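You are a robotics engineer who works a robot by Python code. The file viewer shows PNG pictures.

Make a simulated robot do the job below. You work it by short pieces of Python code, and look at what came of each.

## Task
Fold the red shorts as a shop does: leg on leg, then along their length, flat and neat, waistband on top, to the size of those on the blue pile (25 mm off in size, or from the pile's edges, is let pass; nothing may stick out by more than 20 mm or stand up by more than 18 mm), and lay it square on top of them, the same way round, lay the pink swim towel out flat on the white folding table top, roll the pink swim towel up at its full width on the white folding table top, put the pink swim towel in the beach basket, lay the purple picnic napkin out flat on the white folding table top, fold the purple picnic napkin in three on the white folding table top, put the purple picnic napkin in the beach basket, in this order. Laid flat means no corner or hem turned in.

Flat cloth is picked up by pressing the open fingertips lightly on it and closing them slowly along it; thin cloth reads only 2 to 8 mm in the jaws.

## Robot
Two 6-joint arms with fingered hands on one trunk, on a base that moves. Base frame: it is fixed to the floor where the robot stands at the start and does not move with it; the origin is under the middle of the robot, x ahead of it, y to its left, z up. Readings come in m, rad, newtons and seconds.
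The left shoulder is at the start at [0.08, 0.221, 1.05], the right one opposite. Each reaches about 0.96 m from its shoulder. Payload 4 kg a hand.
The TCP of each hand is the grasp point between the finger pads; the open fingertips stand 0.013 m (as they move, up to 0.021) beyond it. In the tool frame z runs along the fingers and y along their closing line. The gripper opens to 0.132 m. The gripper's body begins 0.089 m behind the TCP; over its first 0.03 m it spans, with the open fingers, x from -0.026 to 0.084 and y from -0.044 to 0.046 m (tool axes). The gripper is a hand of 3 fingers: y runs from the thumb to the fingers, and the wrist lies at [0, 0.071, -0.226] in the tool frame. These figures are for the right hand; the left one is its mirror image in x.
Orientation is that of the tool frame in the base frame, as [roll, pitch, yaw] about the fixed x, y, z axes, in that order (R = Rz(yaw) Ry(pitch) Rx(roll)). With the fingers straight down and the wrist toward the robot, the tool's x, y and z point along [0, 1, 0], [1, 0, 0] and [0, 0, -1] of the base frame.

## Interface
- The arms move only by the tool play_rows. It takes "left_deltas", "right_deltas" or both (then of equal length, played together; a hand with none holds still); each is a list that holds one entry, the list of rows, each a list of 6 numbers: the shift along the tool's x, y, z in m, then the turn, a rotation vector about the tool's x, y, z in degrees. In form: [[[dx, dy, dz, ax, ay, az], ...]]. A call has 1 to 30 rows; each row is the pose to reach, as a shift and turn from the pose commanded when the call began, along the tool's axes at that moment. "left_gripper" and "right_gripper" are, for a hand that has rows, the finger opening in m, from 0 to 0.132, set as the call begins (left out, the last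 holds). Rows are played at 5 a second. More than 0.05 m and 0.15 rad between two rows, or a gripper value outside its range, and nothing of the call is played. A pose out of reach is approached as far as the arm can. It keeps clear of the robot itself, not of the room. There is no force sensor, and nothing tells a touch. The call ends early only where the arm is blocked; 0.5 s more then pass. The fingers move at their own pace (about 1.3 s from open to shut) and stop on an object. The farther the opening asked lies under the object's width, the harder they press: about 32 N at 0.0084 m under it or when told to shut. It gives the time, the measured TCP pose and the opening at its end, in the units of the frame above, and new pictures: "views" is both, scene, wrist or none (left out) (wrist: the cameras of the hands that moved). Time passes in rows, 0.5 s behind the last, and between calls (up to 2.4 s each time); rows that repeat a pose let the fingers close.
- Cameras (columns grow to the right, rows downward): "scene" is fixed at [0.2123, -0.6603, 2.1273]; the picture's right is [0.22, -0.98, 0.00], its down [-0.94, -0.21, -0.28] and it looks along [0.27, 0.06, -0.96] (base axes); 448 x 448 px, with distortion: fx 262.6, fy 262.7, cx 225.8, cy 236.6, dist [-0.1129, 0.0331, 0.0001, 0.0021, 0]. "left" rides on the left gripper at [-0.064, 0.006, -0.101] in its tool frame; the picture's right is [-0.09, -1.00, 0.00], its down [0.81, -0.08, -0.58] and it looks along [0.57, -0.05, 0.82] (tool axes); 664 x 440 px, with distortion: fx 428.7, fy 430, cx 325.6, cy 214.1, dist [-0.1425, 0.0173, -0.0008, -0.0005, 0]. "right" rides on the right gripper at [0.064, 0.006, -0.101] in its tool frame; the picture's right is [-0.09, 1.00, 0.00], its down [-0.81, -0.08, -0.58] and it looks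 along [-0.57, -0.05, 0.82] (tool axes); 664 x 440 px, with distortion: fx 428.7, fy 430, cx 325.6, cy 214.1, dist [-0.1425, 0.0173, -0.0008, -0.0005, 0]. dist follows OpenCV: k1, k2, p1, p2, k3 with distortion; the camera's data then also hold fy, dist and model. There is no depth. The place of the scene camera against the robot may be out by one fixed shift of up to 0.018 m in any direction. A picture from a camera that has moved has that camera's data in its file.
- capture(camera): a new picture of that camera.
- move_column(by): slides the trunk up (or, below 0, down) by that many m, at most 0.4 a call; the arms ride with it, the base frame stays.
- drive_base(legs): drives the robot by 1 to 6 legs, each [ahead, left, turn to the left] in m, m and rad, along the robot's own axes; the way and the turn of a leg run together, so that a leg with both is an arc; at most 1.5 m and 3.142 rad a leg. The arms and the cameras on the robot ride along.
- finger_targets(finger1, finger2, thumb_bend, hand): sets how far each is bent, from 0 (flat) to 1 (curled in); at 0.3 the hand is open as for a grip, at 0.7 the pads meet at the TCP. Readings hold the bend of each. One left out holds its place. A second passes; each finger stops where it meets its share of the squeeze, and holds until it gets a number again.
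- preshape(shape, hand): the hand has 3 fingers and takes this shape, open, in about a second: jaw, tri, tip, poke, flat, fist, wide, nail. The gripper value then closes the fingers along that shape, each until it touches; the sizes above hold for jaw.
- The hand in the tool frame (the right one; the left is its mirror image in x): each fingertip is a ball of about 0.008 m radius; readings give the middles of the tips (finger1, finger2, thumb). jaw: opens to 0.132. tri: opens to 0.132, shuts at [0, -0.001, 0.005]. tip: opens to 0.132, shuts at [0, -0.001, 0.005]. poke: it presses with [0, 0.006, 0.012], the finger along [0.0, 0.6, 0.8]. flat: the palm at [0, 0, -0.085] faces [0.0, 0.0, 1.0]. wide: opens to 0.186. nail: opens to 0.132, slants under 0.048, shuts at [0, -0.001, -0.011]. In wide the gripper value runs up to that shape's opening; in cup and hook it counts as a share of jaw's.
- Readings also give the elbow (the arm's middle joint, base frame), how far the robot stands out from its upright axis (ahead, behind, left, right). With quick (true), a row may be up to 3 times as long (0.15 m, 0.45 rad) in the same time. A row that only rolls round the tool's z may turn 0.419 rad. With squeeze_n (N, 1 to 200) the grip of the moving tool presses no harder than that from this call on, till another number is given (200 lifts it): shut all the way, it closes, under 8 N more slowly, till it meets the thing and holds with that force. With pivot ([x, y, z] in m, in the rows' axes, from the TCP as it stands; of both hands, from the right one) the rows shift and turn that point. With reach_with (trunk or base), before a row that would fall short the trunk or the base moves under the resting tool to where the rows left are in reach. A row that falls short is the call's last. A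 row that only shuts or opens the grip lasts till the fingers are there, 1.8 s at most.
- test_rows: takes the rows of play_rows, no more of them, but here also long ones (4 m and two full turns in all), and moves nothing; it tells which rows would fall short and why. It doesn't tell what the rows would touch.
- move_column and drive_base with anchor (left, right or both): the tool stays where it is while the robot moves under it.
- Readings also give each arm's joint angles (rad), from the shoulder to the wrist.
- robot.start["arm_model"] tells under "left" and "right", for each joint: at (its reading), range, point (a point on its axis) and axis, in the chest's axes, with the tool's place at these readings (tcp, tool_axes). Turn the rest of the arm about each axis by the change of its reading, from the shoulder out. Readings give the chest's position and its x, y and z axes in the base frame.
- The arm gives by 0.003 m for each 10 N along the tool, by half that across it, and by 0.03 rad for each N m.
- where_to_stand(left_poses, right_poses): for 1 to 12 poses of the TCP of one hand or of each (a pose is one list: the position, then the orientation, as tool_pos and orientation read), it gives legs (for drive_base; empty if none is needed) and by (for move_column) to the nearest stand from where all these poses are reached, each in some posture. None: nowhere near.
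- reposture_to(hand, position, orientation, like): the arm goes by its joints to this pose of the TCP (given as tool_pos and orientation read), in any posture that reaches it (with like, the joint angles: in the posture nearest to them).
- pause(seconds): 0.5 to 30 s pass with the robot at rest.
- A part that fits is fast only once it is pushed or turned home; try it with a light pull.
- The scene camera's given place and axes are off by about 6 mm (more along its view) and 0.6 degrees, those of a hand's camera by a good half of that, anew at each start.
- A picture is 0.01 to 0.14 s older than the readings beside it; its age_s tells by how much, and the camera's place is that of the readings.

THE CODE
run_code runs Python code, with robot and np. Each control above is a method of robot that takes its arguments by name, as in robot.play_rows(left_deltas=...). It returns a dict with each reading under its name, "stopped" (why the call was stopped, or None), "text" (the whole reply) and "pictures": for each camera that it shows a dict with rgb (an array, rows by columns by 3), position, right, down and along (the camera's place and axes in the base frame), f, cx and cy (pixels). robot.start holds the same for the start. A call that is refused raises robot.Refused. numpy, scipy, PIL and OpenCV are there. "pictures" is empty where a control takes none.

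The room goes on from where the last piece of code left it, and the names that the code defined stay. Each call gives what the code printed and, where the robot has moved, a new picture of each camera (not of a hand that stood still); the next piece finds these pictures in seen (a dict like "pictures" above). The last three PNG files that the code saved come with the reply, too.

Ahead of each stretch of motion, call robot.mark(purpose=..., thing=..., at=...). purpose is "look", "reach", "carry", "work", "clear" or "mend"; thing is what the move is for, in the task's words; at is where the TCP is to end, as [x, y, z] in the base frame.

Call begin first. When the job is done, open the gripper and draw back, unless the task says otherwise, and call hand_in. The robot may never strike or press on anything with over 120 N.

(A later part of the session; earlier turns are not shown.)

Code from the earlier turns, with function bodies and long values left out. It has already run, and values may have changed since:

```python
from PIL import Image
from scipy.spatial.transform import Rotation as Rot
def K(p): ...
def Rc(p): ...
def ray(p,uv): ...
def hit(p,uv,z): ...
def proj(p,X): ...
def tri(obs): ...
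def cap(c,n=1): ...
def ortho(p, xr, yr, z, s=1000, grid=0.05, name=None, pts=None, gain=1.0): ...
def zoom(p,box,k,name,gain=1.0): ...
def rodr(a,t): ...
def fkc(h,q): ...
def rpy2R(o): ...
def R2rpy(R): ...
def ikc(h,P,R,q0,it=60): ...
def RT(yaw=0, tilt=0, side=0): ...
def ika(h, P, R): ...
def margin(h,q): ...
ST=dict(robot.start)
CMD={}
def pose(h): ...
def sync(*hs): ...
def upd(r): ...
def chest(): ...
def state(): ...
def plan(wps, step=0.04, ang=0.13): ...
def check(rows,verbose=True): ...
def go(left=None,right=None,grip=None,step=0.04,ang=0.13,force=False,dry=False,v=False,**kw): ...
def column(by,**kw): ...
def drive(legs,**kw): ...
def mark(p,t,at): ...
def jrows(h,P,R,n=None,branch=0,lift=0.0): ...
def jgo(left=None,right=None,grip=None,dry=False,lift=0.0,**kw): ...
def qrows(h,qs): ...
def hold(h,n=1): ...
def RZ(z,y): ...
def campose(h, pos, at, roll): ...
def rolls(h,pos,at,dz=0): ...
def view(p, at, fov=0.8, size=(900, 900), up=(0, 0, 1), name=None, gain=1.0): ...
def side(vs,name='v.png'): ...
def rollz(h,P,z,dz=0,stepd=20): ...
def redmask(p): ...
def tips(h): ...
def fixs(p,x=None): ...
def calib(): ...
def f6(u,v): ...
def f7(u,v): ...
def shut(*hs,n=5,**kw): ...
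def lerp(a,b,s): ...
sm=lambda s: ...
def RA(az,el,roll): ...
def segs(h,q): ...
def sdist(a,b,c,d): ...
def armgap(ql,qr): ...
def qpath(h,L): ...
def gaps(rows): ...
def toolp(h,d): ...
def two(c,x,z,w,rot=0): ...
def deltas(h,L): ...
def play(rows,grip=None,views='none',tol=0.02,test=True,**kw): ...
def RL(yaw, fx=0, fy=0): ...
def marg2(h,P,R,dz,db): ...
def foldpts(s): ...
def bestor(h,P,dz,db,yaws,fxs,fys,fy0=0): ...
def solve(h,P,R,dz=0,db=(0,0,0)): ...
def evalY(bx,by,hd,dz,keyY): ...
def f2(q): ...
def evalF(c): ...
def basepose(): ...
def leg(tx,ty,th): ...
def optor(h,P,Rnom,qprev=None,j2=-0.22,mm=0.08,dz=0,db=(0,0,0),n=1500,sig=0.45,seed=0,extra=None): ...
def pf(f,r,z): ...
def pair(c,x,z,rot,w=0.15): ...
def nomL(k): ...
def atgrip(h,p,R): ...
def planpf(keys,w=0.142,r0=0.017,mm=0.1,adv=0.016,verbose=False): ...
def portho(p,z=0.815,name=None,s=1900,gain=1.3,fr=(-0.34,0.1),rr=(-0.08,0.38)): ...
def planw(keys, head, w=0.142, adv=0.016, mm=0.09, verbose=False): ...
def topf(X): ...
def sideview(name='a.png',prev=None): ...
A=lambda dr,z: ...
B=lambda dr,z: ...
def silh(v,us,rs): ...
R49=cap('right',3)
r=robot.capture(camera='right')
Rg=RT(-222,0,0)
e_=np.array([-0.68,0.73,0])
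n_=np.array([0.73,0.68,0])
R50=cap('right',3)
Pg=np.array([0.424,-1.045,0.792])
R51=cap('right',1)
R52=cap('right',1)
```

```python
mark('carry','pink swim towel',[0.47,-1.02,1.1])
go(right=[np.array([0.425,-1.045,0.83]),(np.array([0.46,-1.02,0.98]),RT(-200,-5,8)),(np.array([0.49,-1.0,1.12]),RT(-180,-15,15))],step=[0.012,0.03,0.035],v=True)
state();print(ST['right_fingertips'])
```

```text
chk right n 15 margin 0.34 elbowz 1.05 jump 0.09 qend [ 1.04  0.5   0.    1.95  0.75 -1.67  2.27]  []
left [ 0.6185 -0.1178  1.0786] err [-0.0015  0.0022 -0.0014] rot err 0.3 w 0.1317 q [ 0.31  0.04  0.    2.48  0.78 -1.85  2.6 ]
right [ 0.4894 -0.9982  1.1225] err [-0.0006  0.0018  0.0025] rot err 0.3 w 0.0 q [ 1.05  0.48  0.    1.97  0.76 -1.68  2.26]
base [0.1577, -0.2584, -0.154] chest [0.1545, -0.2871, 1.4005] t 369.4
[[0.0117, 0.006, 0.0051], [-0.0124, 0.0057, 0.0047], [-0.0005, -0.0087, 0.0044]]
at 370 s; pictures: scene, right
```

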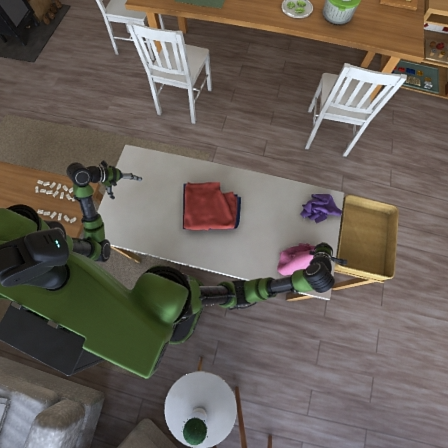

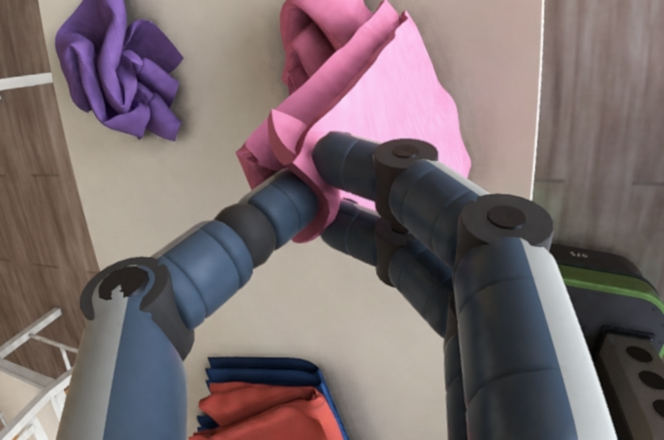

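```python
for z in (1.3,1.4,1.45):
  for P in ([0.56,-0.85,z],[0.6,-0.8,z]):
    for Rn,nm in ((RT(-140,-45),'-140,-45'),(RT(-120,-50),'-120,-50'),(RT(-160,-40,10),'-160')):
        q,m=solve('right',np.array(P),Rn);print(P,nm,None if q is None else q.round(2),round(m,2))
rolls('left',[0.62,-0.27,1.1],[0.58,-0.83,1.05])
```

```text
[0.56, -0.85, 1.3] -140,-45 [ 1.01  0.78  0.    1.78  1.76 -1.81  2.56] 0.2
[0.56, -0.85, 1.3] -120,-50 [ 0.97  0.89  0.    1.48  2.01 -1.99  2.44] 0.02
[0.56, -0.85, 1.3] -160 [ 0.99  0.66  0.    2.18  1.31 -1.67  2.68] 0.32
[0.6, -0.8, 1.3] -140,-45 [ 0.89  0.74  0.    1.88  1.67 -1.74  2.61] 0.27
[0.6, -0.8, 1.3] -120,-50 [ 0.86  0.83  0.    1.59  1.94 -1.9   2.47] 0.11
[0.6, -0.8, 1.3] -160 [ 0.84  0.63  0.    2.26  1.17 -1.64  2.74] 0.26
[0.56, -0.85, 1.4] -140,-45 [ 1.01  1.    0.    1.73  1.79 -1.78  2.72] 0.23
[0.56, -0.85, 1.4] -120,-50 [ 0.96  1.08  0.    1.44  2.06 -1.92  2.59] 0.09
[0.56, -0.85, 1.4] -160 [ 0.99  0.93  0.    2.11  1.34 -1.72  2.88] 0.13
[0.6, -0.8, 1.4] -140,-45 [ 0.89  0.96  0.    1.83  1.69 -1.72  2.78] 0.22
[0.6, -0.8, 1.4] -120,-50 [ 0.86  1.03  0.    1.55  1.98 -1.84  2.62] 0.17
[0.6, -0.8, 1.4] -160 [ 0.84  0.91  0.    2.18  1.19 -1.72  2.94] 0.06
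[0.56, -0.85, 1.45] -140,-45 [ 1.01  1.12  0.    1.67  1.8  -1.76  2.78] 0.22
[0.56, -0.85, 1.45] -120,-50 [ 0.96  1.18  0.    1.39  2.07 -1.89  2.64] 0.11
[0.56, -0.85, 1.45] -160 [ 0.99  1.06  0.    2.04  1.34 -1.73  2.95] 0.06
[0.6, -0.8, 1.45] -140,-45 [ 0.89  1.08  0.    1.77  1.7  -1.71  2.84] 0.16
[0.6, -0.8, 1.45] -120,-50 [ 0.86  1.14  0.    1.5   2.   -1.81  2.68] 0.19
[0.6, -0.8, 1.45] -160 [ 0.83  1.05  0.    2.12  1.2  -1.75  3.01] -0.01
-180 [ 0.61 -0.39  1.09] z [-0.06 -0.76 -0.65] y [-0.99  0.13 -0.07] [-0.27  0.01  0.    2.3   0.4  -1.25 -2.43] 0.26
-160 [ 0.61 -0.39  1.09] z [ 0.14 -0.78 -0.61] y [-0.9   0.16 -0.4 ] [-0.31 -0.13  0.    2.35  0.42 -0.89 -2.7 ] 0.22
-120 [ 0.62 -0.39  1.09] z [ 0.44 -0.82 -0.36] y [-0.42  0.16 -0.89] [-0.34 -0.33  0.    2.23  1.59 -0.36  1.98] 0.33
-100 [ 0.62 -0.39  1.09] z [ 0.51 -0.84 -0.17] y [-0.09  0.15 -0.98] [-0.32 -0.33  0.    2.1   2.25 -0.62  1.11] 0.47
-80 [ 0.62 -0.39  1.09] z [ 0.51 -0.86  0.02] y [ 0.25  0.12 -0.96] [-0.27 -0.28  0.    1.93  2.39 -0.98  0.75] 0.47
-60 [ 0.61 -0.39  1.09] z [ 0.44 -0.87  0.21] y [ 0.57  0.09 -0.82] [-0.23 -0.18  0.    1.76  2.38 -1.33  0.5 ] 0.48
-40 [ 0.61 -0.39  1.09] z [ 0.31 -0.88  0.36] y [ 0.82  0.05 -0.58] [-0.18 -0.06  0.    1.59  2.3  -1.64  0.27] 0.36
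-20 [ 0.61 -0.39  1.09] z [ 0.14 -0.87  0.46] y [ 0.96  0.01 -0.27] [-0.15  0.06  0.    1.45  2.16 -1.9   0.02] 0.11
120 [ 0.61 -0.39  1.09] z [-0.55 -0.75 -0.36] y [-0.56  0.02  0.83] [-0.17  0.32  0.    1.88  0.69 -1.94 -1.83] 0.07
140 [ 0.61 -0.39  1.09] z [-0.43 -0.75 -0.51] y [-0.81  0.06  0.59] [-0.2   0.24  0.    2.05  0.56 -1.77 -2.03] 0.23
160 [ 0.61 -0.39  1.09] z [-0.25 -0.75 -0.61] y [-0.96  0.1   0.28] [-0.23  0.14  0.    2.2   0.46 -1.55 -2.22] 0.37
at 370 s; pictures: none, as the robot has not moved
```

```python
mark('carry','pink swim towel',[0.58,-0.82,1.62])
column(0.185)
PL_,RL_=campose('left',np.array([0.60,-0.22,1.27]),[0.58,-0.82,1.22],-105)
rowsR=plan({'right':[(np.array([0.53,-0.93,1.48]),RT(-158,-32,8)),(np.array([0.58,-0.82,1.62]),RT(-138,-46))]},0.035,0.12)['right']
rowsL=jrows('left',PL_,RL_,n=len(rowsR))
print(len(rowsR),len(rowsL))
rows={'left':rowsL,'right':rowsR};assert check(rows);print(gaps(rows).min())
play(rows)
state();print(ST['right_fingertips'])
L53=cap('left',3);v=view(L53,[0.58,-0.82,1.22],fov=0.95,size=(700,1000),name='a.png')
```

```text
12 12
chk left n 12 margin 0.12 elbowz 1.21 jump 0.12 qend [-0.17 -0.46  0.    2.17  2.2  -0.68  1.25]  []
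chk right n 12 margin 0.17 elbowz 1.27 jump 0.11 qend [ 0.94  1.05  0.    1.76  1.78 -1.73  2.8 ]  []
0.33168050237045943
Traceback (most recent call last):
  File "code152", line 9, in <module>
    play(rows)
    ~~~~^^^^^^
  File "code60", line 22, in play
    r=upd(robot.play_rows(**a))
          ~~~~~~~~~~~~~~~^^^^^
Refused: row 1 steps farther than a row can; nothing moved
at 373 s; pictures: scene, right, left
```

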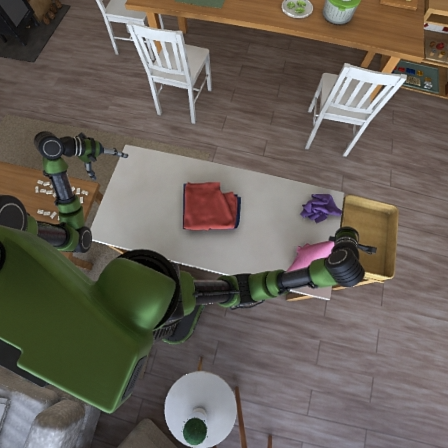

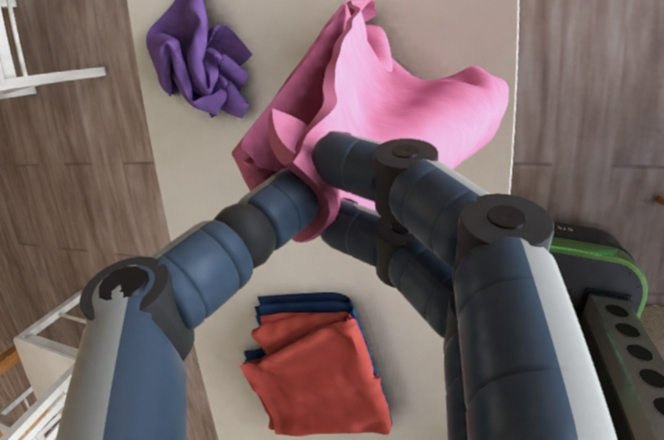

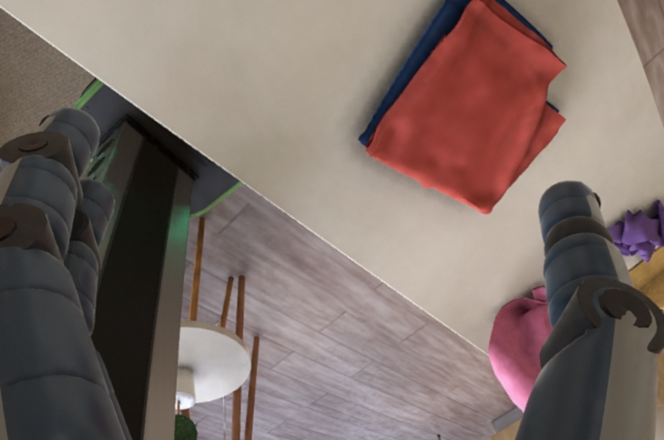

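```python
def resamp(h,L,n):
    L=[CMD[h]]+list(L);out=[]
    for k in range(1,n+1):
        t=k/n*(len(L)-1);i=min(int(t),len(L)-2);a=t-i
        rv=Rot.from_matrix(L[i][1].T@L[i+1][1]).as_rotvec()
        out.append((L[i][0]*(1-a)+L[i+1][0]*a,L[i][1]@Rot.from_rotvec(rv*a).as_matrix()))
    return out
def both(rows):
    n=max(len(x) for x in rows.values());return {h:(x if len(x)==n else resamp(h,x,n)) for h,x in rows.items()}
PL_,RL_=campose('left',np.array([0.65,-0.23,1.27]),[0.58,-0.82,1.22],-105)
rows=both({'left':jrows('left',PL_,RL_),'right':plan({'right':[(np.array([0.53,-0.93,1.48]),RT(-158,-32,8)),(np.array([0.58,-0.82,1.62]),RT(-138,-46))]},0.035,0.12)['right']})
assert check(rows);print(gaps(rows).min())
play(rows)
state();print(ST['right_fingertips'])
L53=cap('left',3);v=view(L53,[0.58,-0.82,1.22],fov=0.95,size=(700,1000),name='a.png')
```

```text
chk left n 15 margin 0.12 elbowz 1.21 jump 0.09 qend [-0.1  -0.3   0.    2.06  2.09 -0.79  1.43]  []
chk right n 15 margin 0.17 elbowz 1.27 jump 0.09 qend [ 0.94  1.05  0.    1.76  1.78 -1.73  2.8 ]  []
0.3316799540435848
left [ 0.6394 -0.3494  1.2616] err [-0.0007  0.0005  0.0015] rot err 0.2 w 0.1317 q [-0.1  -0.31  0.    2.06  2.1  -0.79  1.41]
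right [ 0.5808 -0.8171  1.6187] err [ 0.0008  0.0029 -0.0013] rot err 0.2 w 0.0 q [ 0.94  1.03  0.    1.78  1.79 -1.73  2.8 ]
base [0.1577, -0.2584, -0.154] chest [0.1548, -0.2931, 1.5847] t 379.2
[[0.0117, 0.0062, 0.0039], [-0.0124, 0.0057, 0.0047], [-0.0005, -0.0087, 0.0044]]
at 380 s; pictures: scene, right, left, a.png
```

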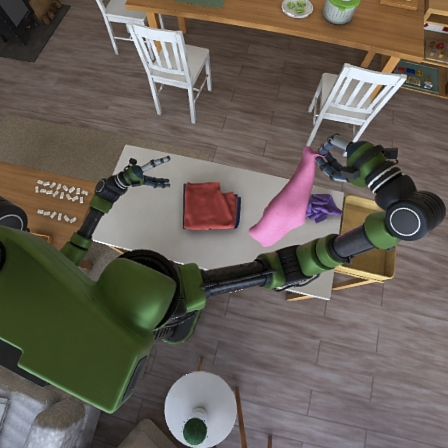

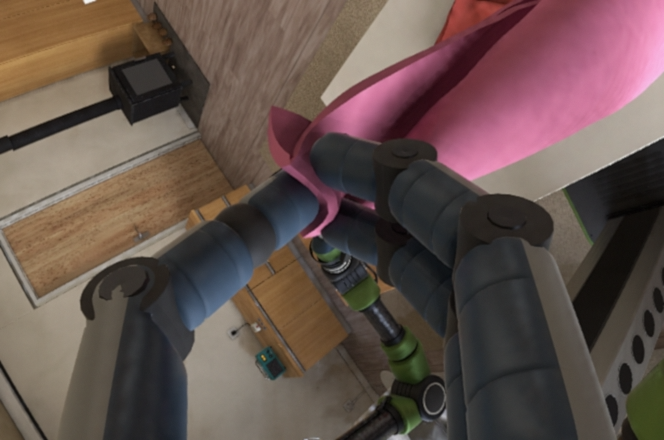

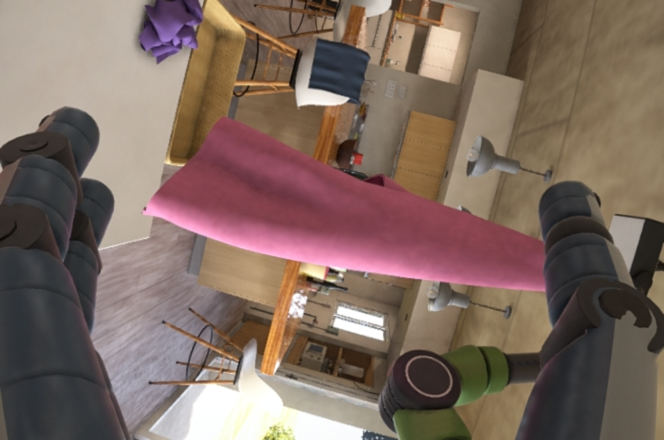

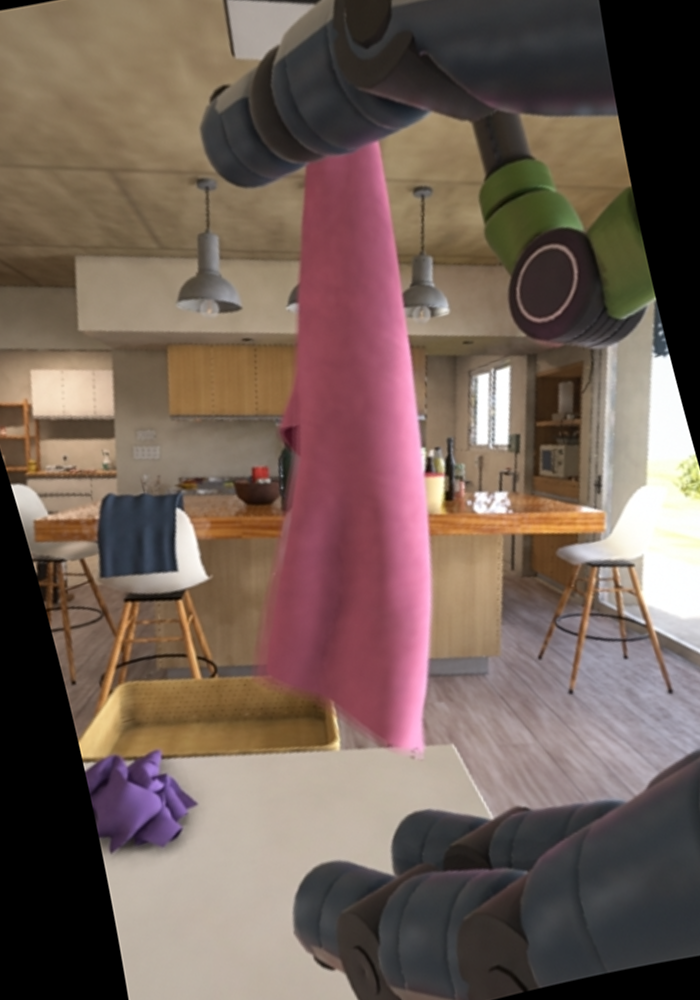

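```python
b=basepose();db=(0.0-b[0],-0.07-b[1],0-b[2]);print(b,db)
def RLn(yaw,a,t):
    # vertical tool with heading yaw, then leaned by t deg toward azimuth a
    ax=np.array([np.sin(np.radians(a)),-np.cos(np.radians(a)),0.])
    return rodr(ax,np.radians(t))@RT(yaw)
print(RLn(0,0,30)[:,2], RLn(-138,42,46).round(2),RT(-138,-46).round(2))
for P in ([0.55,-0.22,1.62],[0.62,-0.25,1.6]):
  for yaw in (-70,-50,-30,-10):
    for a,t in ((20,50),(40,50),(20,65),(40,65)):
        q,m=solve('right',np.array(P),RLn(yaw,a,t),0,db)
        if m>0.05: print(P,yaw,a,t,q.round(2),round(m,2))
```

```text
[ 0.1548 -0.2931 -0.1531] (np.float64(-0.1548), np.float64(0.22310000000000002), np.float64(0.15309789864245602))
[ 0.5    0.    -0.866] [[ 0.67 -0.52  0.53]
 [-0.74 -0.46  0.48]
 [ 0.   -0.72 -0.69]] [[ 0.67 -0.52  0.53]
 [-0.74 -0.46  0.48]
 [ 0.   -0.72 -0.69]]
[0.55, -0.22, 1.62] -70 40 50 [ 0.26  1.01  0.    2.1   1.64 -1.92  2.24] 0.09
[0.55, -0.22, 1.62] -70 20 65 [ 0.2   0.9   0.    2.37  1.35 -1.95  1.98] 0.06
[0.55, -0.22, 1.62] -70 40 65 [ 0.32  0.86  0.    2.21  1.66 -1.72  2.03] 0.29
[0.55, -0.22, 1.62] -50 40 65 [ 0.3   0.92  0.    2.16  1.73 -1.93  1.8 ] 0.08
[0.62, -0.25, 1.6] -70 40 50 [ 0.28  1.01  0.    1.88  1.58 -1.93  2.  ] 0.07
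[0.62, -0.25, 1.6] -70 20 65 [ 0.24  0.87  0.    2.16  1.3  -1.89  1.74] 0.12
[0.62, -0.25, 1.6] -70 40 65 [ 0.34  0.87  0.    1.98  1.64 -1.74  1.8 ] 0.27
at 380 s; pictures: none, as the robot has not moved
```

```python
for P in ([0.55,-0.18,1.62],[0.6,-0.2,1.62]):
  for yaw in (-50,-30,-10,10):
    for a,t in ((35,80),(55,75),(55,85),(70,75)):
        q,m=solve('right',np.array(P),RLn(yaw,a,t),0,db)
        if m>0.05: print(P,yaw,a,t,q.round(2),round(m,2))
```

```text
[0.55, -0.18, 1.62] -50 35 80 [ 0.21  0.75  0.    2.33  1.53 -1.78  1.56] 0.23
[0.55, -0.18, 1.62] -50 55 75 [ 0.27  0.8   0.    2.09  1.88 -1.71  1.7 ] 0.3
[0.55, -0.18, 1.62] -50 55 85 [ 0.28  0.7   0.    2.12  1.92 -1.6   1.52] 0.4
[0.55, -0.18, 1.62] -50 70 75 [ 0.26  0.82  0.    1.92  2.08 -1.68  1.79] 0.33
[0.55, -0.18, 1.62] -30 55 75 [ 0.25  0.87  0.    2.06  1.87 -1.92  1.46] 0.09
[0.55, -0.18, 1.62] -30 55 85 [ 0.27  0.76  0.    2.1   1.89 -1.81  1.29] 0.2
[0.55, -0.18, 1.62] -30 70 75 [ 0.25  0.88  0.    1.87  2.09 -1.89  1.54] 0.12
[0.6, -0.2, 1.62] -50 35 80 [ 0.24  0.79  0.    2.16  1.52 -1.77  1.42] 0.23
[0.6, -0.2, 1.62] -50 55 75 [ 0.28  0.86  0.    1.91  1.87 -1.75  1.58] 0.26
[0.6, -0.2, 1.62] -50 55 85 [ 0.29  0.77  0.    1.93  1.93 -1.65  1.41] 0.36
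[0.6, -0.2, 1.62] -50 70 75 [ 0.28  0.9   0.    1.71  2.08 -1.74  1.68] 0.26
[0.6, -0.2, 1.62] -30 55 85 [ 0.28  0.83  0.    1.91  1.87 -1.85  1.17] 0.16
at 380 s; pictures: none, as the robot has not moved
```

```python
mark('carry','pink swim towel',[0.55,-0.18,1.62])
drive([leg(0.0,-0.07,0.0)])
print(basepose());print(CMD['left'][0],CMD['right'][0])
rolls('left',[0.5,0.27,1.33],[0.56,-0.17,1.29])
```

```text
[ 0.0074 -0.0367  0.0008]
[ 0.4959 -0.0477  1.2597] [ 0.5095 -0.5218  1.6189]
-180 [0.52 0.15 1.32] z [ 0.1  -0.76 -0.65] y [-0.99 -0.07 -0.07] [ 0.37  0.2   0.    2.22  0.86 -1.59 -2.72] 0.28
-140 [0.52 0.15 1.32] z [ 0.47 -0.72 -0.51] y [-0.72  0.02 -0.69] [ 0.43 -0.07  0.    2.29  1.27 -1.11  2.81] 0.19
-120 [0.52 0.15 1.32] z [ 0.6  -0.71 -0.36] y [-0.45  0.08 -0.89] [ 0.46 -0.15  0.    2.22  1.65 -1.05  2.26] 0.35
-100 [0.52 0.15 1.32] z [ 0.67 -0.72 -0.18] y [-0.12  0.13 -0.98] [ 0.46 -0.17  0.    2.09  2.01 -1.16  1.75] 0.48
-80 [0.52 0.15 1.32] z [ 0.67 -0.74  0.02] y [ 0.22  0.17 -0.96] [ 0.45 -0.12  0.    1.92  2.24 -1.39  1.34] 0.62
-60 [0.52 0.15 1.32] z [ 0.61 -0.77  0.21] y [ 0.54  0.2  -0.82] [ 0.42 -0.04  0.    1.74  2.36 -1.67  1.02] 0.34
-40 [0.52 0.15 1.32] z [ 0.48 -0.8   0.36] y [ 0.79  0.22 -0.58] [ 0.4   0.08  0.    1.56  2.39 -1.95  0.73] 0.05
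160 [0.52 0.15 1.31] z [-0.09 -0.79 -0.61] y [-0.96 -0.1   0.28] [ 0.34  0.32  0.    2.1   0.79 -1.83 -2.48] 0.17
at 383 s; pictures: scene, right, left
```

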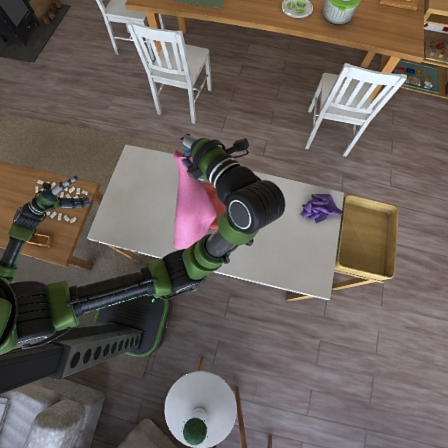

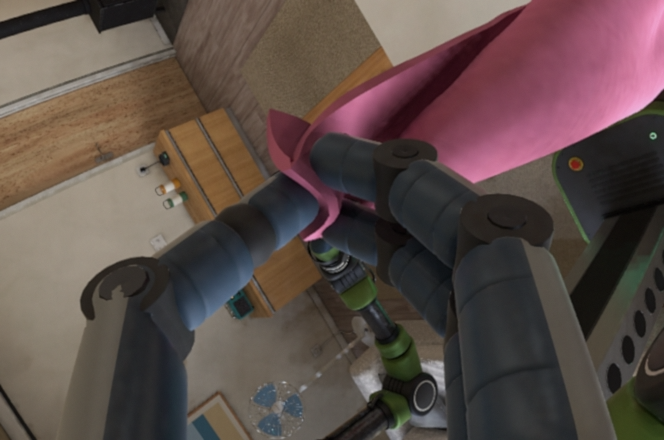

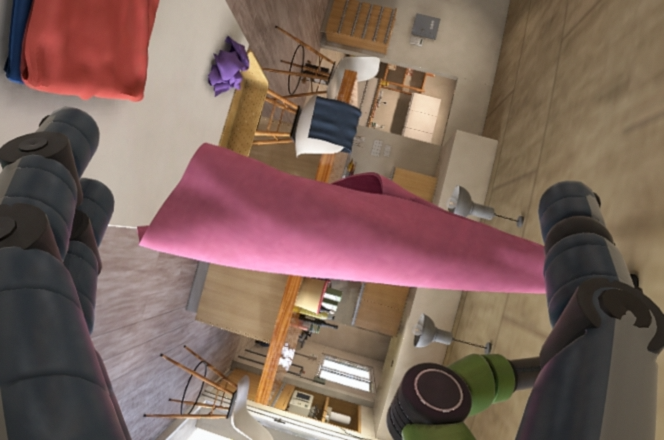

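```python
PR_=np.array([0.56,-0.18,1.62]);RR_=RLn(-35,55,82)
PL_,RL_=campose('left',np.array([0.5,0.27,1.33]),[0.56,-0.17,1.29],-100)
rows=both({'left':jrows('left',PL_,RL_),'right':plan({'right':[(PR_,RR_)]},0.025,0.1)['right']})
assert check(rows);print(gaps(rows).min())
play(rows,grip={'left':0.132})
upd(robot.pause(seconds=0.8))
state();print(ST['right_fingertips'])
L54=cap('left',1);v54=view(L54,[0.56,-0.18,1.3],fov=0.72,size=(700,1000),name='a.png',gain=1.15)
```

```text
chk left n 18 margin 0.48 elbowz 1.21 jump 0.04 qend [ 0.46 -0.17  0.    2.09  2.01 -1.16  1.75]  []
chk right n 18 margin 0.20 elbowz 1.34 jump 0.09 qend [ 0.35  0.76  0.    2.06  1.96 -1.81  1.36]  []
0.3316848070014099
left [0.5173 0.1509 1.3196] err [-0.0032 -0.0006 -0.0002] rot err 0.4 w 0.1317 q [ 0.46 -0.18  0.    2.09  2.   -1.16  1.74]
right [ 0.5566 -0.1808  1.6202] err [-0.0034 -0.0008  0.0002] rot err 0.4 w 0.0 q [ 0.36  0.75  0.    2.06  1.97 -1.81  1.36]
base [-0.002, -0.033, -0.002] chest [0.0047, -0.0332, 1.5891] t 391.9
[[0.0118, 0.0058, 0.0059], [-0.013, 0.0053, 0.0036], [-0.0005, -0.0087, 0.0044]]
at 392 s; pictures: scene, right, left, a.png
```

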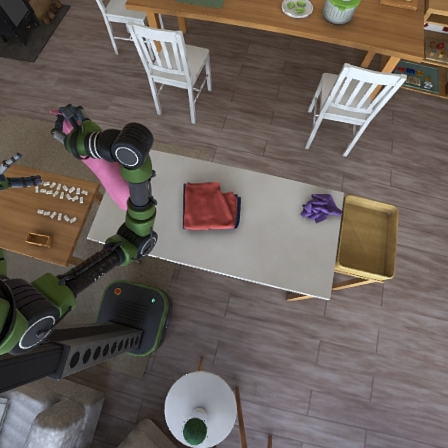

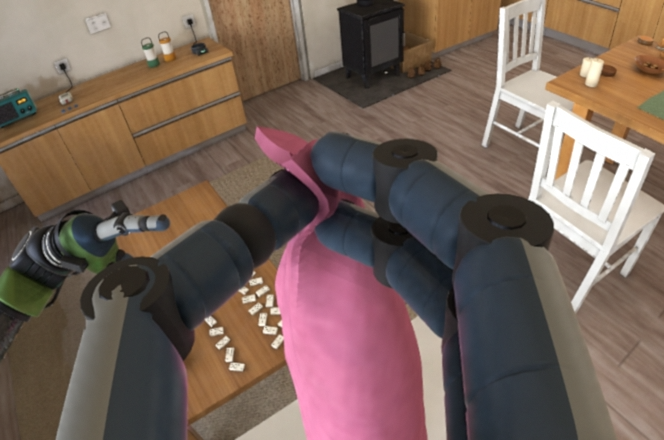

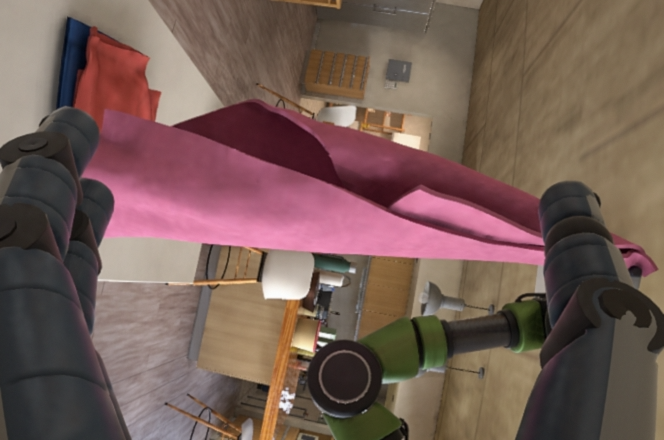

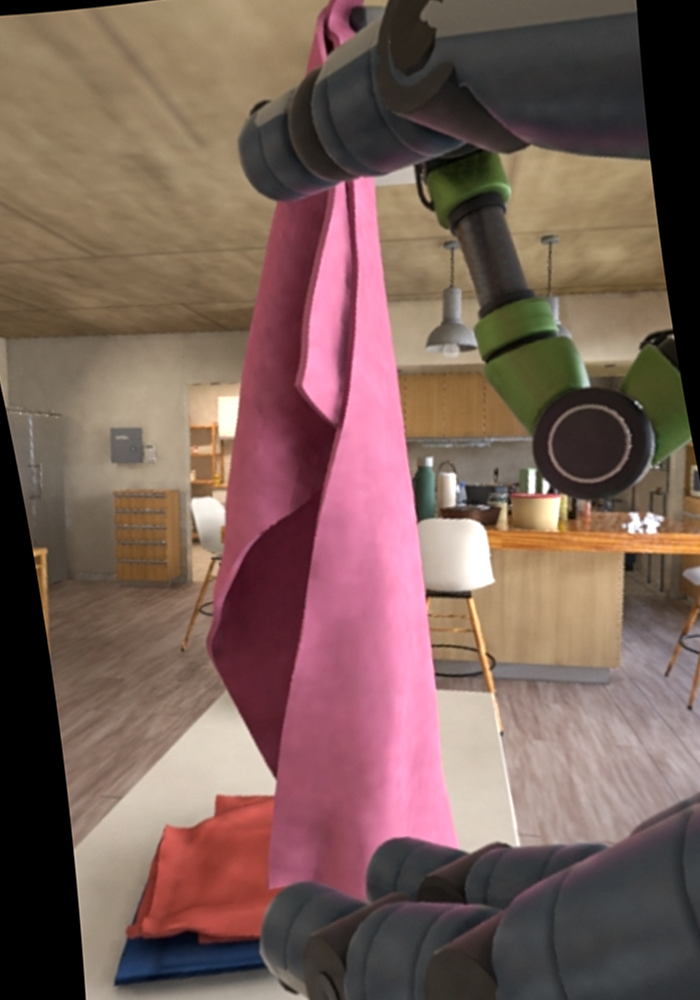

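```python
L54=cap('left',2);v54=view(L54,[0.56,-0.18,1.36],fov=0.3,size=(700,800),gain=1.15)
for pos in ([0.64,0.12,1.36],[0.68,0.1,1.36]):
    print(pos);rolls('left',pos,[0.575,-0.14,1.37])
```

```text
[0.64, 0.12, 1.36]
-180 [0.61 0.   1.36] z [-0.21 -0.81 -0.54] y [-0.95  0.29 -0.08] [ 0.04  0.54  0.    1.74  0.98 -1.49 -2.77] 0.23
-140 [0.61 0.   1.36] z [ 0.15 -0.9  -0.41] y [-0.69  0.2  -0.7 ] [ 0.07  0.31  0.    1.88  1.36 -1.06  2.84] 0.16
-120 [0.61 0.   1.36] z [ 0.28 -0.92 -0.26] y [-0.42  0.13 -0.9 ] [ 0.07  0.23  0.    1.84  1.73 -0.98  2.31] 0.69
-100 [0.61 0.   1.37] z [ 0.35 -0.93 -0.07] y [-0.09  0.04 -0.99] [ 0.06  0.21  0.    1.72  2.11 -1.08  1.77] 0.76
-80 [0.61 0.   1.37] z [ 0.35 -0.93  0.13] y [ 0.24 -0.04 -0.97] [ 0.04  0.25  0.    1.55  2.36 -1.33  1.33] 0.51
-60 [0.61 0.   1.37] z [ 0.29 -0.9   0.32] y [ 0.55 -0.11 -0.83] [ 0.02  0.34  0.    1.32  2.48 -1.65  0.98] 0.36
140 [0.61 0.   1.36] z [-0.56 -0.72 -0.41] y [-0.77  0.27  0.58] [-0.01  0.78  0.    1.35  0.86 -1.88 -2.41] 0.13
160 [0.61 0.   1.36] z [-0.4  -0.76 -0.51] y [-0.92  0.3   0.27] [ 0.01  0.67  0.    1.57  0.9  -1.7  -2.57] 0.31
[0.68, 0.1, 1.36]
-180 [ 0.63 -0.01  1.36] z [-0.34 -0.77 -0.54] y [-0.89  0.45 -0.08] [ 0.01  0.67  0.    1.51  1.07 -1.53 -2.91] 0.09
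-140 [ 0.63 -0.01  1.36] z [ 0.   -0.91 -0.41] y [-0.64  0.31 -0.7 ] [ 0.05  0.44  0.    1.67  1.49 -1.17  2.73] 0.27
-120 [ 0.64 -0.01  1.36] z [ 0.12 -0.96 -0.26] y [-0.39  0.19 -0.9 ] [ 0.06  0.38  0.    1.63  1.82 -1.13  2.27] 0.73
-100 [ 0.64 -0.01  1.37] z [ 0.19 -0.98 -0.07] y [-0.09  0.06 -0.99] [ 0.05  0.36  0.    1.51  2.15 -1.24  1.79] 0.72
-80 [ 0.64 -0.01  1.37] z [ 0.19 -0.97  0.13] y [ 0.23 -0.08 -0.97] [ 0.02  0.41  0.    1.32  2.38 -1.48  1.39] 0.49
-60 [ 0.63 -0.01  1.37] z [ 0.13 -0.94  0.32] y [ 0.52 -0.2  -0.83] [-0.01  0.51  0.    1.05  2.49 -1.81  1.04] 0.2
120 [ 0.63 -0.01  1.36] z [-0.79 -0.56 -0.25] y [-0.48  0.3   0.82] [-0.07  1.1   0.    0.67  0.77 -1.97 -2.53] 0.04
140 [ 0.63 -0.01  1.36] z [-0.67 -0.62 -0.41] y [-0.71  0.4   0.58] [-0.05  0.93  0.    1.06  0.87 -1.87 -2.6 ] 0.14
160 [ 0.63 -0.01  1.36] z [-0.52 -0.69 -0.51] y [-0.85  0.44  0.27] [-0.02  0.8   0.    1.32  0.96 -1.71 -2.73] 0.27
at 395 s; pictures: none, as the robot has not moved
```

```python
PL_,RL_=campose('left',np.array([0.65,0.12,1.36]),[0.575,-0.14,1.37],-120)
mark('reach','pink swim towel',PL_)
go(left=[(PL_,RL_)],grip={'left':0.09},v=True)
state()
L55=cap('left',2);v55=view(L55,[0.575,-0.15,1.36],fov=0.3,size=(700,800),gain=1.15)
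side([v54['rgb'],v55['rgb']],'a.png')
```

```text
chk left n 5 margin 0.50 elbowz 1.21 jump 0.13 qend [ 0.08  0.27  0.    1.79  1.76 -1.02  2.3 ]  []
left [0.6182 0.0009 1.3641] err [-0.0024 -0.0021  0.0005] rot err 0.3 w 0.0817 q [ 0.08  0.25  0.    1.8   1.76 -1.02  2.3 ]
right [ 0.5551 -0.1799  1.6221] err [-0.0049  0.0001  0.0021] rot err 0.4 w 0.0 q [ 0.36  0.75  0.    2.07  1.98 -1.81  1.36]
base [-0.0019, -0.033, -0.002] chest [0.0059, -0.0346, 1.5896] t 396.9
at 397 s; pictures: scene, left, a.png
```

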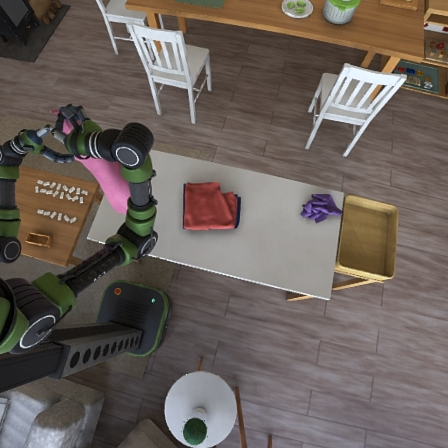

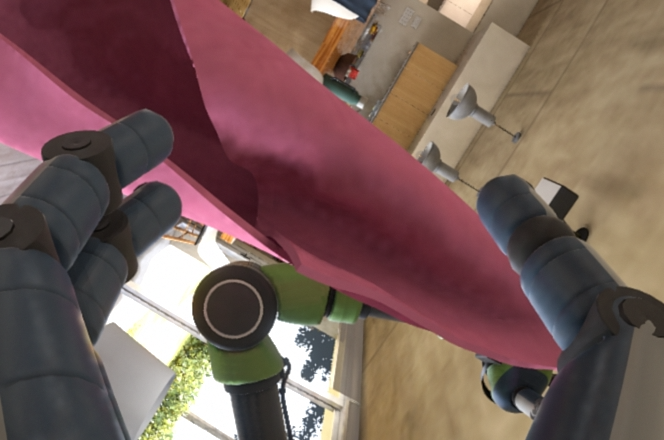

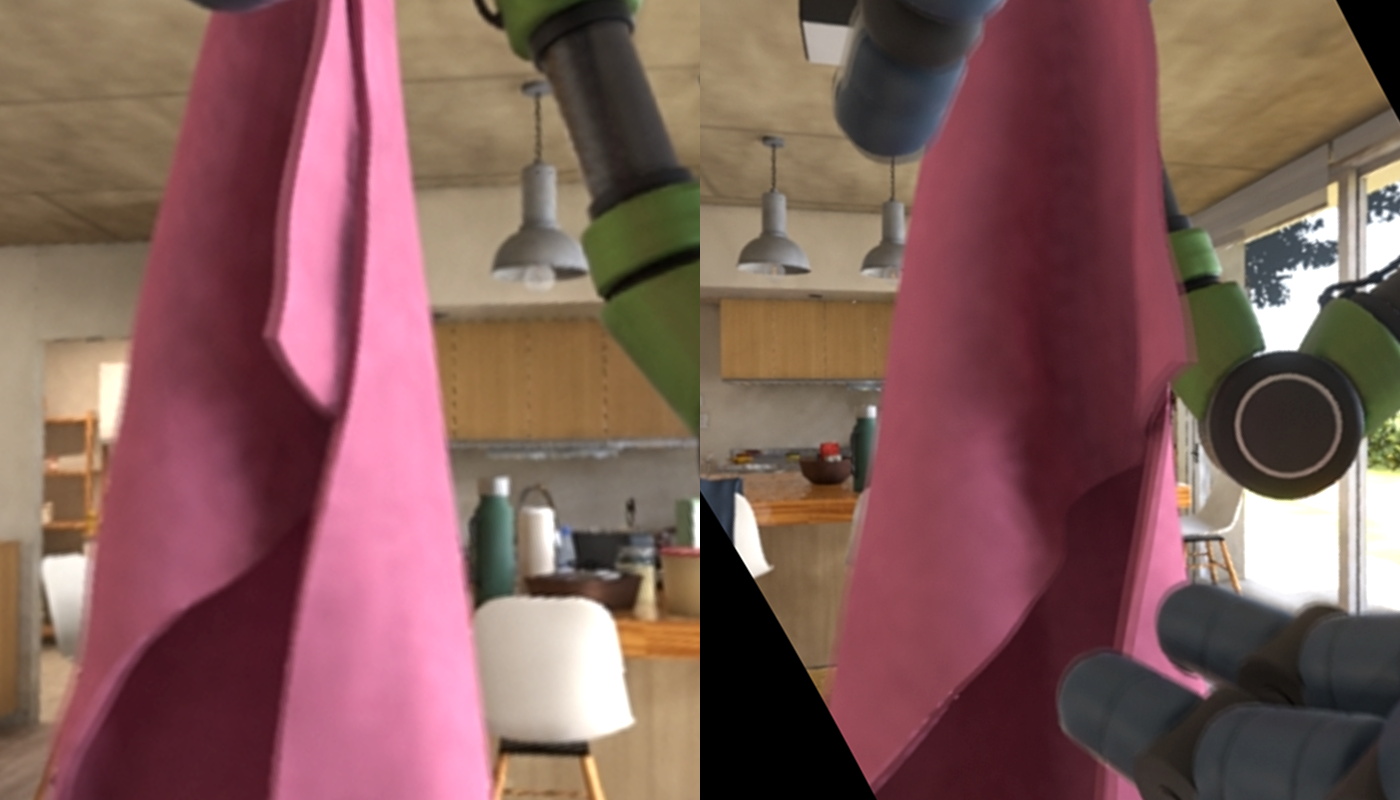

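```python
L55=cap('left',2);v55=view(L55,[0.575,-0.15,1.36],fov=0.3,size=(700,800),gain=1.4)
side([v54['rgb'],v55['rgb']],'a.png')
print(tri([(v54,(268,337)),(v55,(490,358))]))
```

```text
(array([ 0.5646, -0.0541,  1.3706]), [array([ 0.2, -2.8]), array([-0.4,  3. ])])
at 398 s; pictures: a.png
```

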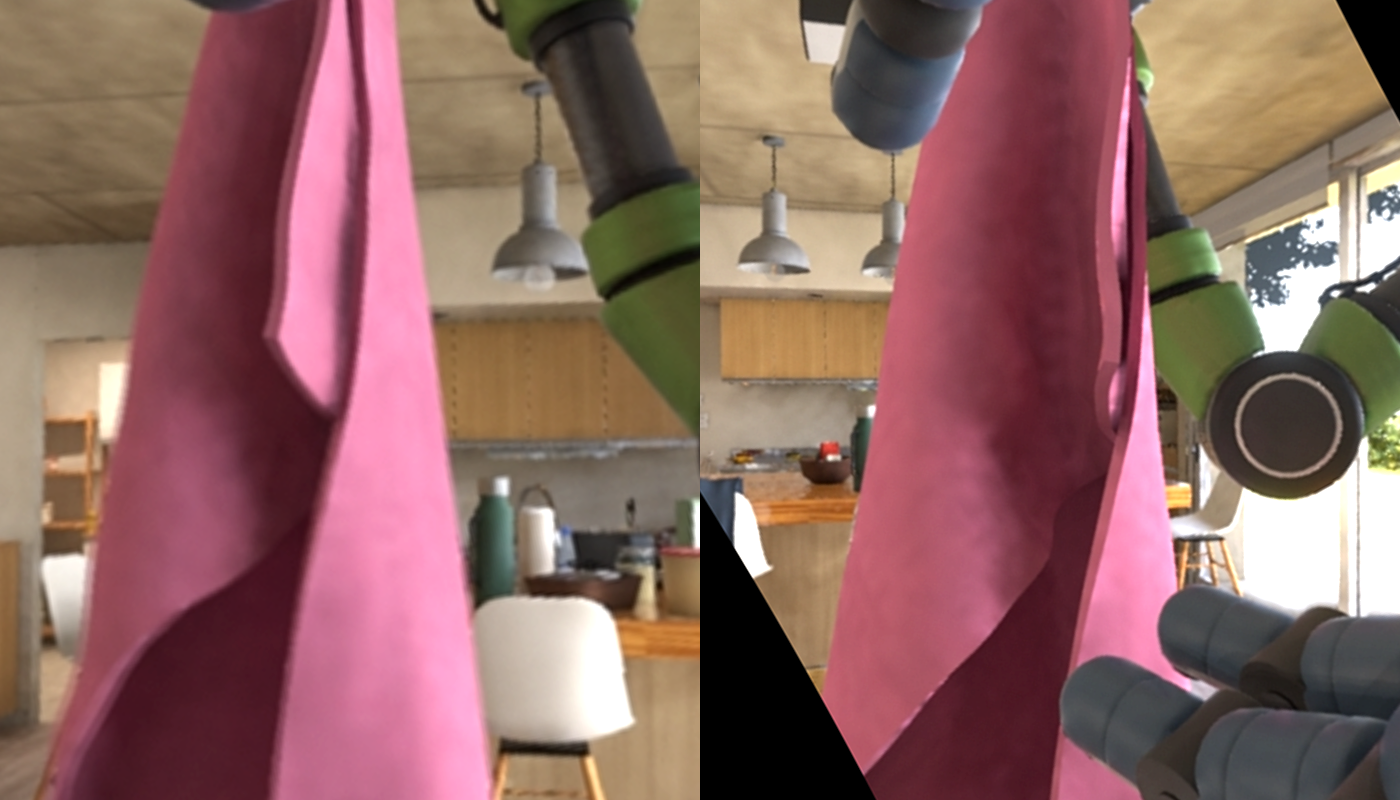

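```python
K,e=tri([(v54,(270,337)),(v55,(408,362))]);print('corner',K,e)
def epi(pa,uva,pb,curve):
    # match point uva in pa to a polyline in pb
    best=None;c=np.array(curve,float)
    for i in range(len(c)-1):
        for t in np.linspace(0,1,30):
            X,e=tri([(pa,uva),(pb,tuple(c[i]*(1-t)+c[i+1]*t))]);s=np.abs(e).sum()
            if best is None or s<best[0]: best=(s,X)
    return best[1].round(3),round(best[0],1)
short=[(428,40),(412,130),(402,220),(408,300),(410,360)]
for uv in [(283,210),(278,280),(305,80)]: print('short hem',epi(v54,uv,v55,short))
longh=[(438,100),(436,260),(430,380),(415,470),(392,570),(372,680)]
for uv in [(362,200),(352,350),(335,440),(305,560)]: print('long hem',epi(v54,uv,v55,longh))
print('lower hem',tri([(v54,(325,410)),(v55,(412,432))]))
S55=fixs(cap('scene',2))
print(L54['position'],L55['position'])
```

```text
corner [ 0.5724 -0.0928  1.373 ] [array([-0.4,  3.9]), array([ 0.6, -3.9])]
Traceback (most recent call last):
  File "code161", line 12, in <module>
    for uv in [(283,210),(278,280),(305,80)]: print('short hem',epi(v54,uv,v55,short))
                                                                ~~~^^^^^^^^^^^^^^^^^^
  File "code161", line 8, in epi
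    X,e=tri([(pa,uva),(pb,tuple(c[i]*(1-t)+c[i+1]*t))]);s=np.abs(e).sum()
        ~~~^^^^^^^^^^^^^^^^^^^^^^^^^^^^^^^^^^^^^^^^^^^^
  File "code2", line 30, in tri
    d=ray(p,[uv])[0];o=np.array(p['position']);M=np.eye(3)-np.outer(d,d);A+=M;b+=M@o
      ~~~^^^^^^^^
  File "code2", line 9, in ray
    n=cv2.undistortPointsIter(uv,K(p),np.array(p['dist'],float),None,None,(3,100,1e-9)).reshape(-1,2)
                                 ~^^^
TypeError: 'numpy.ndarray' object is not callable
at 398 s; pictures: none, as the robot has not moved
```

```python
Kc=K
def K(p): return np.array([[p['f'],0,p['cx']],[0,p.get('fy',p['f']),p['cy']],[0,0,1.]])
import types,builtins
used=set()
for n,f in list(globals().items()):
    if isinstance(f,types.FunctionType):
        used|={x for x in f.__code__.co_names if x in globals()}
print(sorted(used))
print(tri([(v54,(270,337)),(v55,(408,362))]))
for uv in [(283,210),(278,280),(305,80)]: print('short hem',epi(v54,uv,v55,short))
longh=[(438,100),(436,260),(430,380),(415,470),(392,570),(372,680)]
for uv in [(362,200),(352,350),(335,440),(305,560)]: print('long hem',epi(v54,uv,v55,longh))
print('lower hem',tri([(v54,(325,410)),(v55,(412,432))]))
print(L54['position'],L55['position'])
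```

```text
['AM', 'CAMT', 'CMD', 'CubicSpline', 'FAR', 'FL', 'GO', 'IDX', 'Image', 'K', 'NEAR', 'OUT', 'PIC', 'RA', 'RL', 'RT', 'RZ', 'Rc', 'Rot', 'ST', 'SX', 'S_raw', 'T', 'armgap', 'atgrip', 'basepose', 'bestor', 'campose', 'cap', 'check', 'chest', 'cv2', 'deltas', 'ef', 'er', 'f2', 'fkc', 'hold', 'ika', 'itertools', 'jrows', 'least_squares', 'marg2', 'margin', 'mark', 'nomL', 'np', 'optor', 'pf', 'phi', 'plan', 'play', 'pose', 'proj', 'qpath', 'ray', 'resamp', 'robot', 'rodr', 'rpy2R', 'segs', 'solve', 'sync', 'topf', 'tri', 'two', 'upd', 'view', 'x']
(array([ 0.5724, -0.0928,  1.373 ]), [array([-0.4,  3.9]), array([ 0.6, -3.9])])
short hem (array([ 0.571, -0.104,  1.416]), np.float64(1.3))
short hem (array([ 0.571, -0.098,  1.393]), np.float64(1.0))
short hem (array([ 0.564, -0.107,  1.458]), np.float64(1.1))
long hem (array([ 0.549, -0.129,  1.424]), np.float64(0.8))
long hem (array([ 0.552, -0.127,  1.373]), np.float64(1.1))
long hem (array([ 0.557, -0.125,  1.343]), np.float64(0.8))
long hem (array([ 0.567, -0.123,  1.304]), np.float64(0.8))
lower hem (array([ 0.5603, -0.1215,  1.3512]), [array([-1.2,  6.2]), array([ 1.2, -5.9])])
[0.4964 0.2664 1.3331] [0.648  0.1168 1.3622]
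at 398 s; pictures: none, as the robot has not moved
```

```python
Pc=np.array([0.568,-0.105,1.378]);nf=np.array([0.94,-0.34,0]);ap=np.array([-0.34,-0.94,0])
res=[]
for az in range(-140,-60,10):
  for el in range(-50,31,10):
    z=np.array([np.cos(np.radians(el))*np.cos(np.radians(az)),np.cos(np.radians(el))*np.sin(np.radians(az)),np.sin(np.radians(el))])
    for ro in range(0,360,10):
        y0=np.array([0,0,-1.]);y0-=z*(y0@z);y0/=np.linalg.norm(y0);y=rodr(z,np.radians(ro))@y0
        R=np.c_[np.cross(y,z),y,z]
        if abs(y@nf)<0.8: continue
        q,m=solve('left',Pc,R)
        if m>0.1 and q[6]>0: res.append((abs(y@nf)+0.5*z@ap,az,el,ro,y.round(2),q.round(2),round(m,2),R))
res.sort(key=lambda r:-r[0])
for r in res[:12]: print(round(r[0],2),r[1:7])
```

```text
1.36 (-110, 10, 300, array([-0.84,  0.21, -0.49]), array([-0.14,  0.36,  0.  ,  1.49,  1.96, -1.04,  2.9 ]), np.float64(0.1))
1.34 (-120, 20, 300, array([-0.84,  0.28, -0.47]), array([-0.17,  0.44,  0.  ,  1.25,  2.17, -1.18,  2.86]), np.float64(0.15))
1.34 (-110, 20, 300, array([-0.87,  0.14, -0.47]), array([-0.17,  0.34,  0.  ,  1.42,  2.17, -1.01,  2.8 ]), np.float64(0.2))
1.32 (-100, 10, 300, array([-0.87,  0.06, -0.49]), array([-0.15,  0.26,  0.  ,  1.64,  1.92, -0.86,  2.87]), np.float64(0.13))
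1.32 (-100, 30, 290, array([-0.96, -0.01, -0.3 ]), array([-0.22,  0.22,  0.  ,  1.51,  2.3 , -0.78,  2.81]), np.float64(0.19))
1.32 (-120, 30, 300, array([-0.88,  0.22, -0.43]), array([-0.2 ,  0.42,  0.  ,  1.19,  2.35, -1.16,  2.8 ]), np.float64(0.2))
1.31 (-130, 20, 300, array([-0.77,  0.43, -0.47]), array([-0.17,  0.56,  0.  ,  1.06,  2.17, -1.36,  2.89]), np.float64(0.11))
1.31 (-130, 30, 300, array([-0.82,  0.37, -0.43]), array([-0.21,  0.54,  0.  ,  1.01,  2.33, -1.33,  2.87]), np.float64(0.13))
1.3 (-110, 30, 300, array([-0.9 ,  0.06, -0.43]), array([-0.21,  0.32,  0.  ,  1.34,  2.39, -1.  ,  2.69]), np.float64(0.31))
1.3 (-80, 10, 80, array([ 0.98,  0.14, -0.17]), array([-0.12,  0.41,  0.  ,  1.49,  1.95, -1.87,  0.45]), np.float64(0.13))
1.29 (-80, 20, 80, array([ 0.98,  0.11, -0.16]), array([-0.15,  0.4 ,  0.  ,  1.39,  2.05, -1.88,  0.27]), np.float64(0.13))
1.29 (-80, 0, 80, array([ 0.97,  0.17, -0.17]), array([-0.11,  0.43,  0.  ,  1.57,  1.85, -1.89,  0.63]), np.float64(0.12))
at 398 s; pictures: none, as the robot has not moved
```

```python
def RAE(az,el,ro):
    z=np.array([np.cos(np.radians(el))*np.cos(np.radians(az)),np.cos(np.radians(el))*np.sin(np.radians(az)),np.sin(np.radians(el))])
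    y0=np.array([0,0,-1.]);y0-=z*(y0@z);y0/=np.linalg.norm(y0);y=rodr(z,np.radians(ro))@y0
    return np.c_[np.cross(y,z),y,z]
Rc_=RAE(-106,12,303);Pc=np.array([0.570,-0.103,1.381])
mark('reach','pink swim towel',Pc)
go(left=[(Pc-0.04*Rc_[:,2],Rc_)],step=0.015,ang=0.08,grip={'left':0.05},v=True)
upd(robot.pause(seconds=0.6));state();print(tips('left').round(3))
```

```text
chk left n 12 margin 0.19 elbowz 1.23 jump 0.06 qend [-0.06  0.34  0.    1.48  2.05 -1.06  2.81]  []
left [ 0.5785 -0.0681  1.373 ] err [-0.0023 -0.0027  0.0003] rot err 0.2 w 0.0493 q [-0.07  0.32  0.    1.5   2.04 -1.06  2.81]
right [ 0.5569 -0.1817  1.6219] err [-0.0031 -0.0017  0.0019] rot err 0.4 w 0.0 q [ 0.36  0.75  0.    2.07  1.98 -1.81  1.36]
base [-0.002, -0.033, -0.002] chest [0.0062, -0.0349, 1.5896] t 402.4
[[ 0.555 -0.073  1.347]
 [ 0.544 -0.066  1.366]
 [ 0.606 -0.076  1.392]]
at 403 s; pictures: scene, left
```

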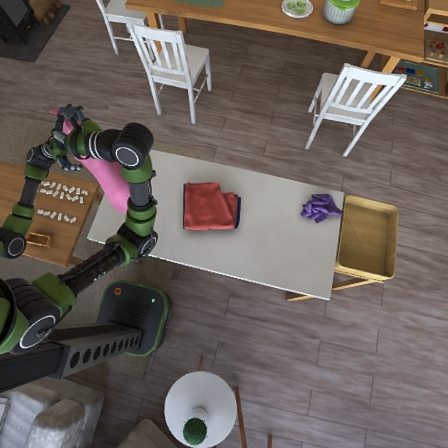

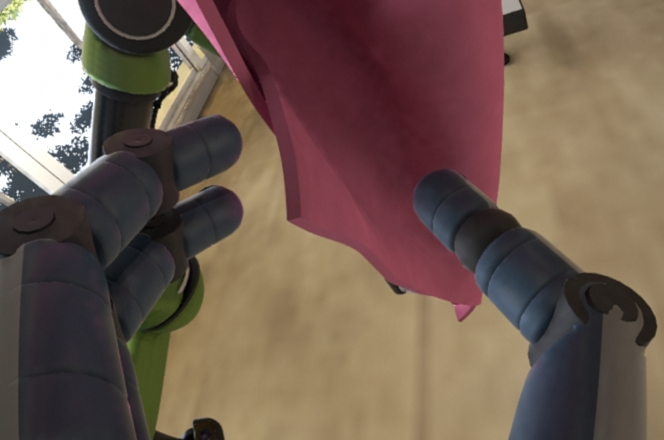

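```python
L56=cap('left',2);Image.fromarray(np.clip(L56['rgb']*1.4,0,255).astype(np.uint8)).resize((1328,880),Image.BICUBIC).save('a.png')
print(proj(L56,Kc))
print(tri([(v54,(270,337)),(v55,(408,362)),(L56,(288,220))]))
print(tri([(v54,(270,337)),(L56,(288,220))]),tri([(v55,(408,362)),(L56,(288,220))]))
```

```text
[324.8207 136.5516]
(array([ 0.5718, -0.064 ,  1.3712]), [array([-19.6,  -0.5]), array([39.7, -1.9]), array([ 15.9, -17.4])])
(array([ 0.5662, -0.0601,  1.3714]), [array([-2.9, -3.2]), array([-3.7, -2.2])]) (array([ 0.5798, -0.0543,  1.367 ]), [array([25.2, 12.6]), array([28.1, -2.9])])
at 404 s; pictures: a.png
```

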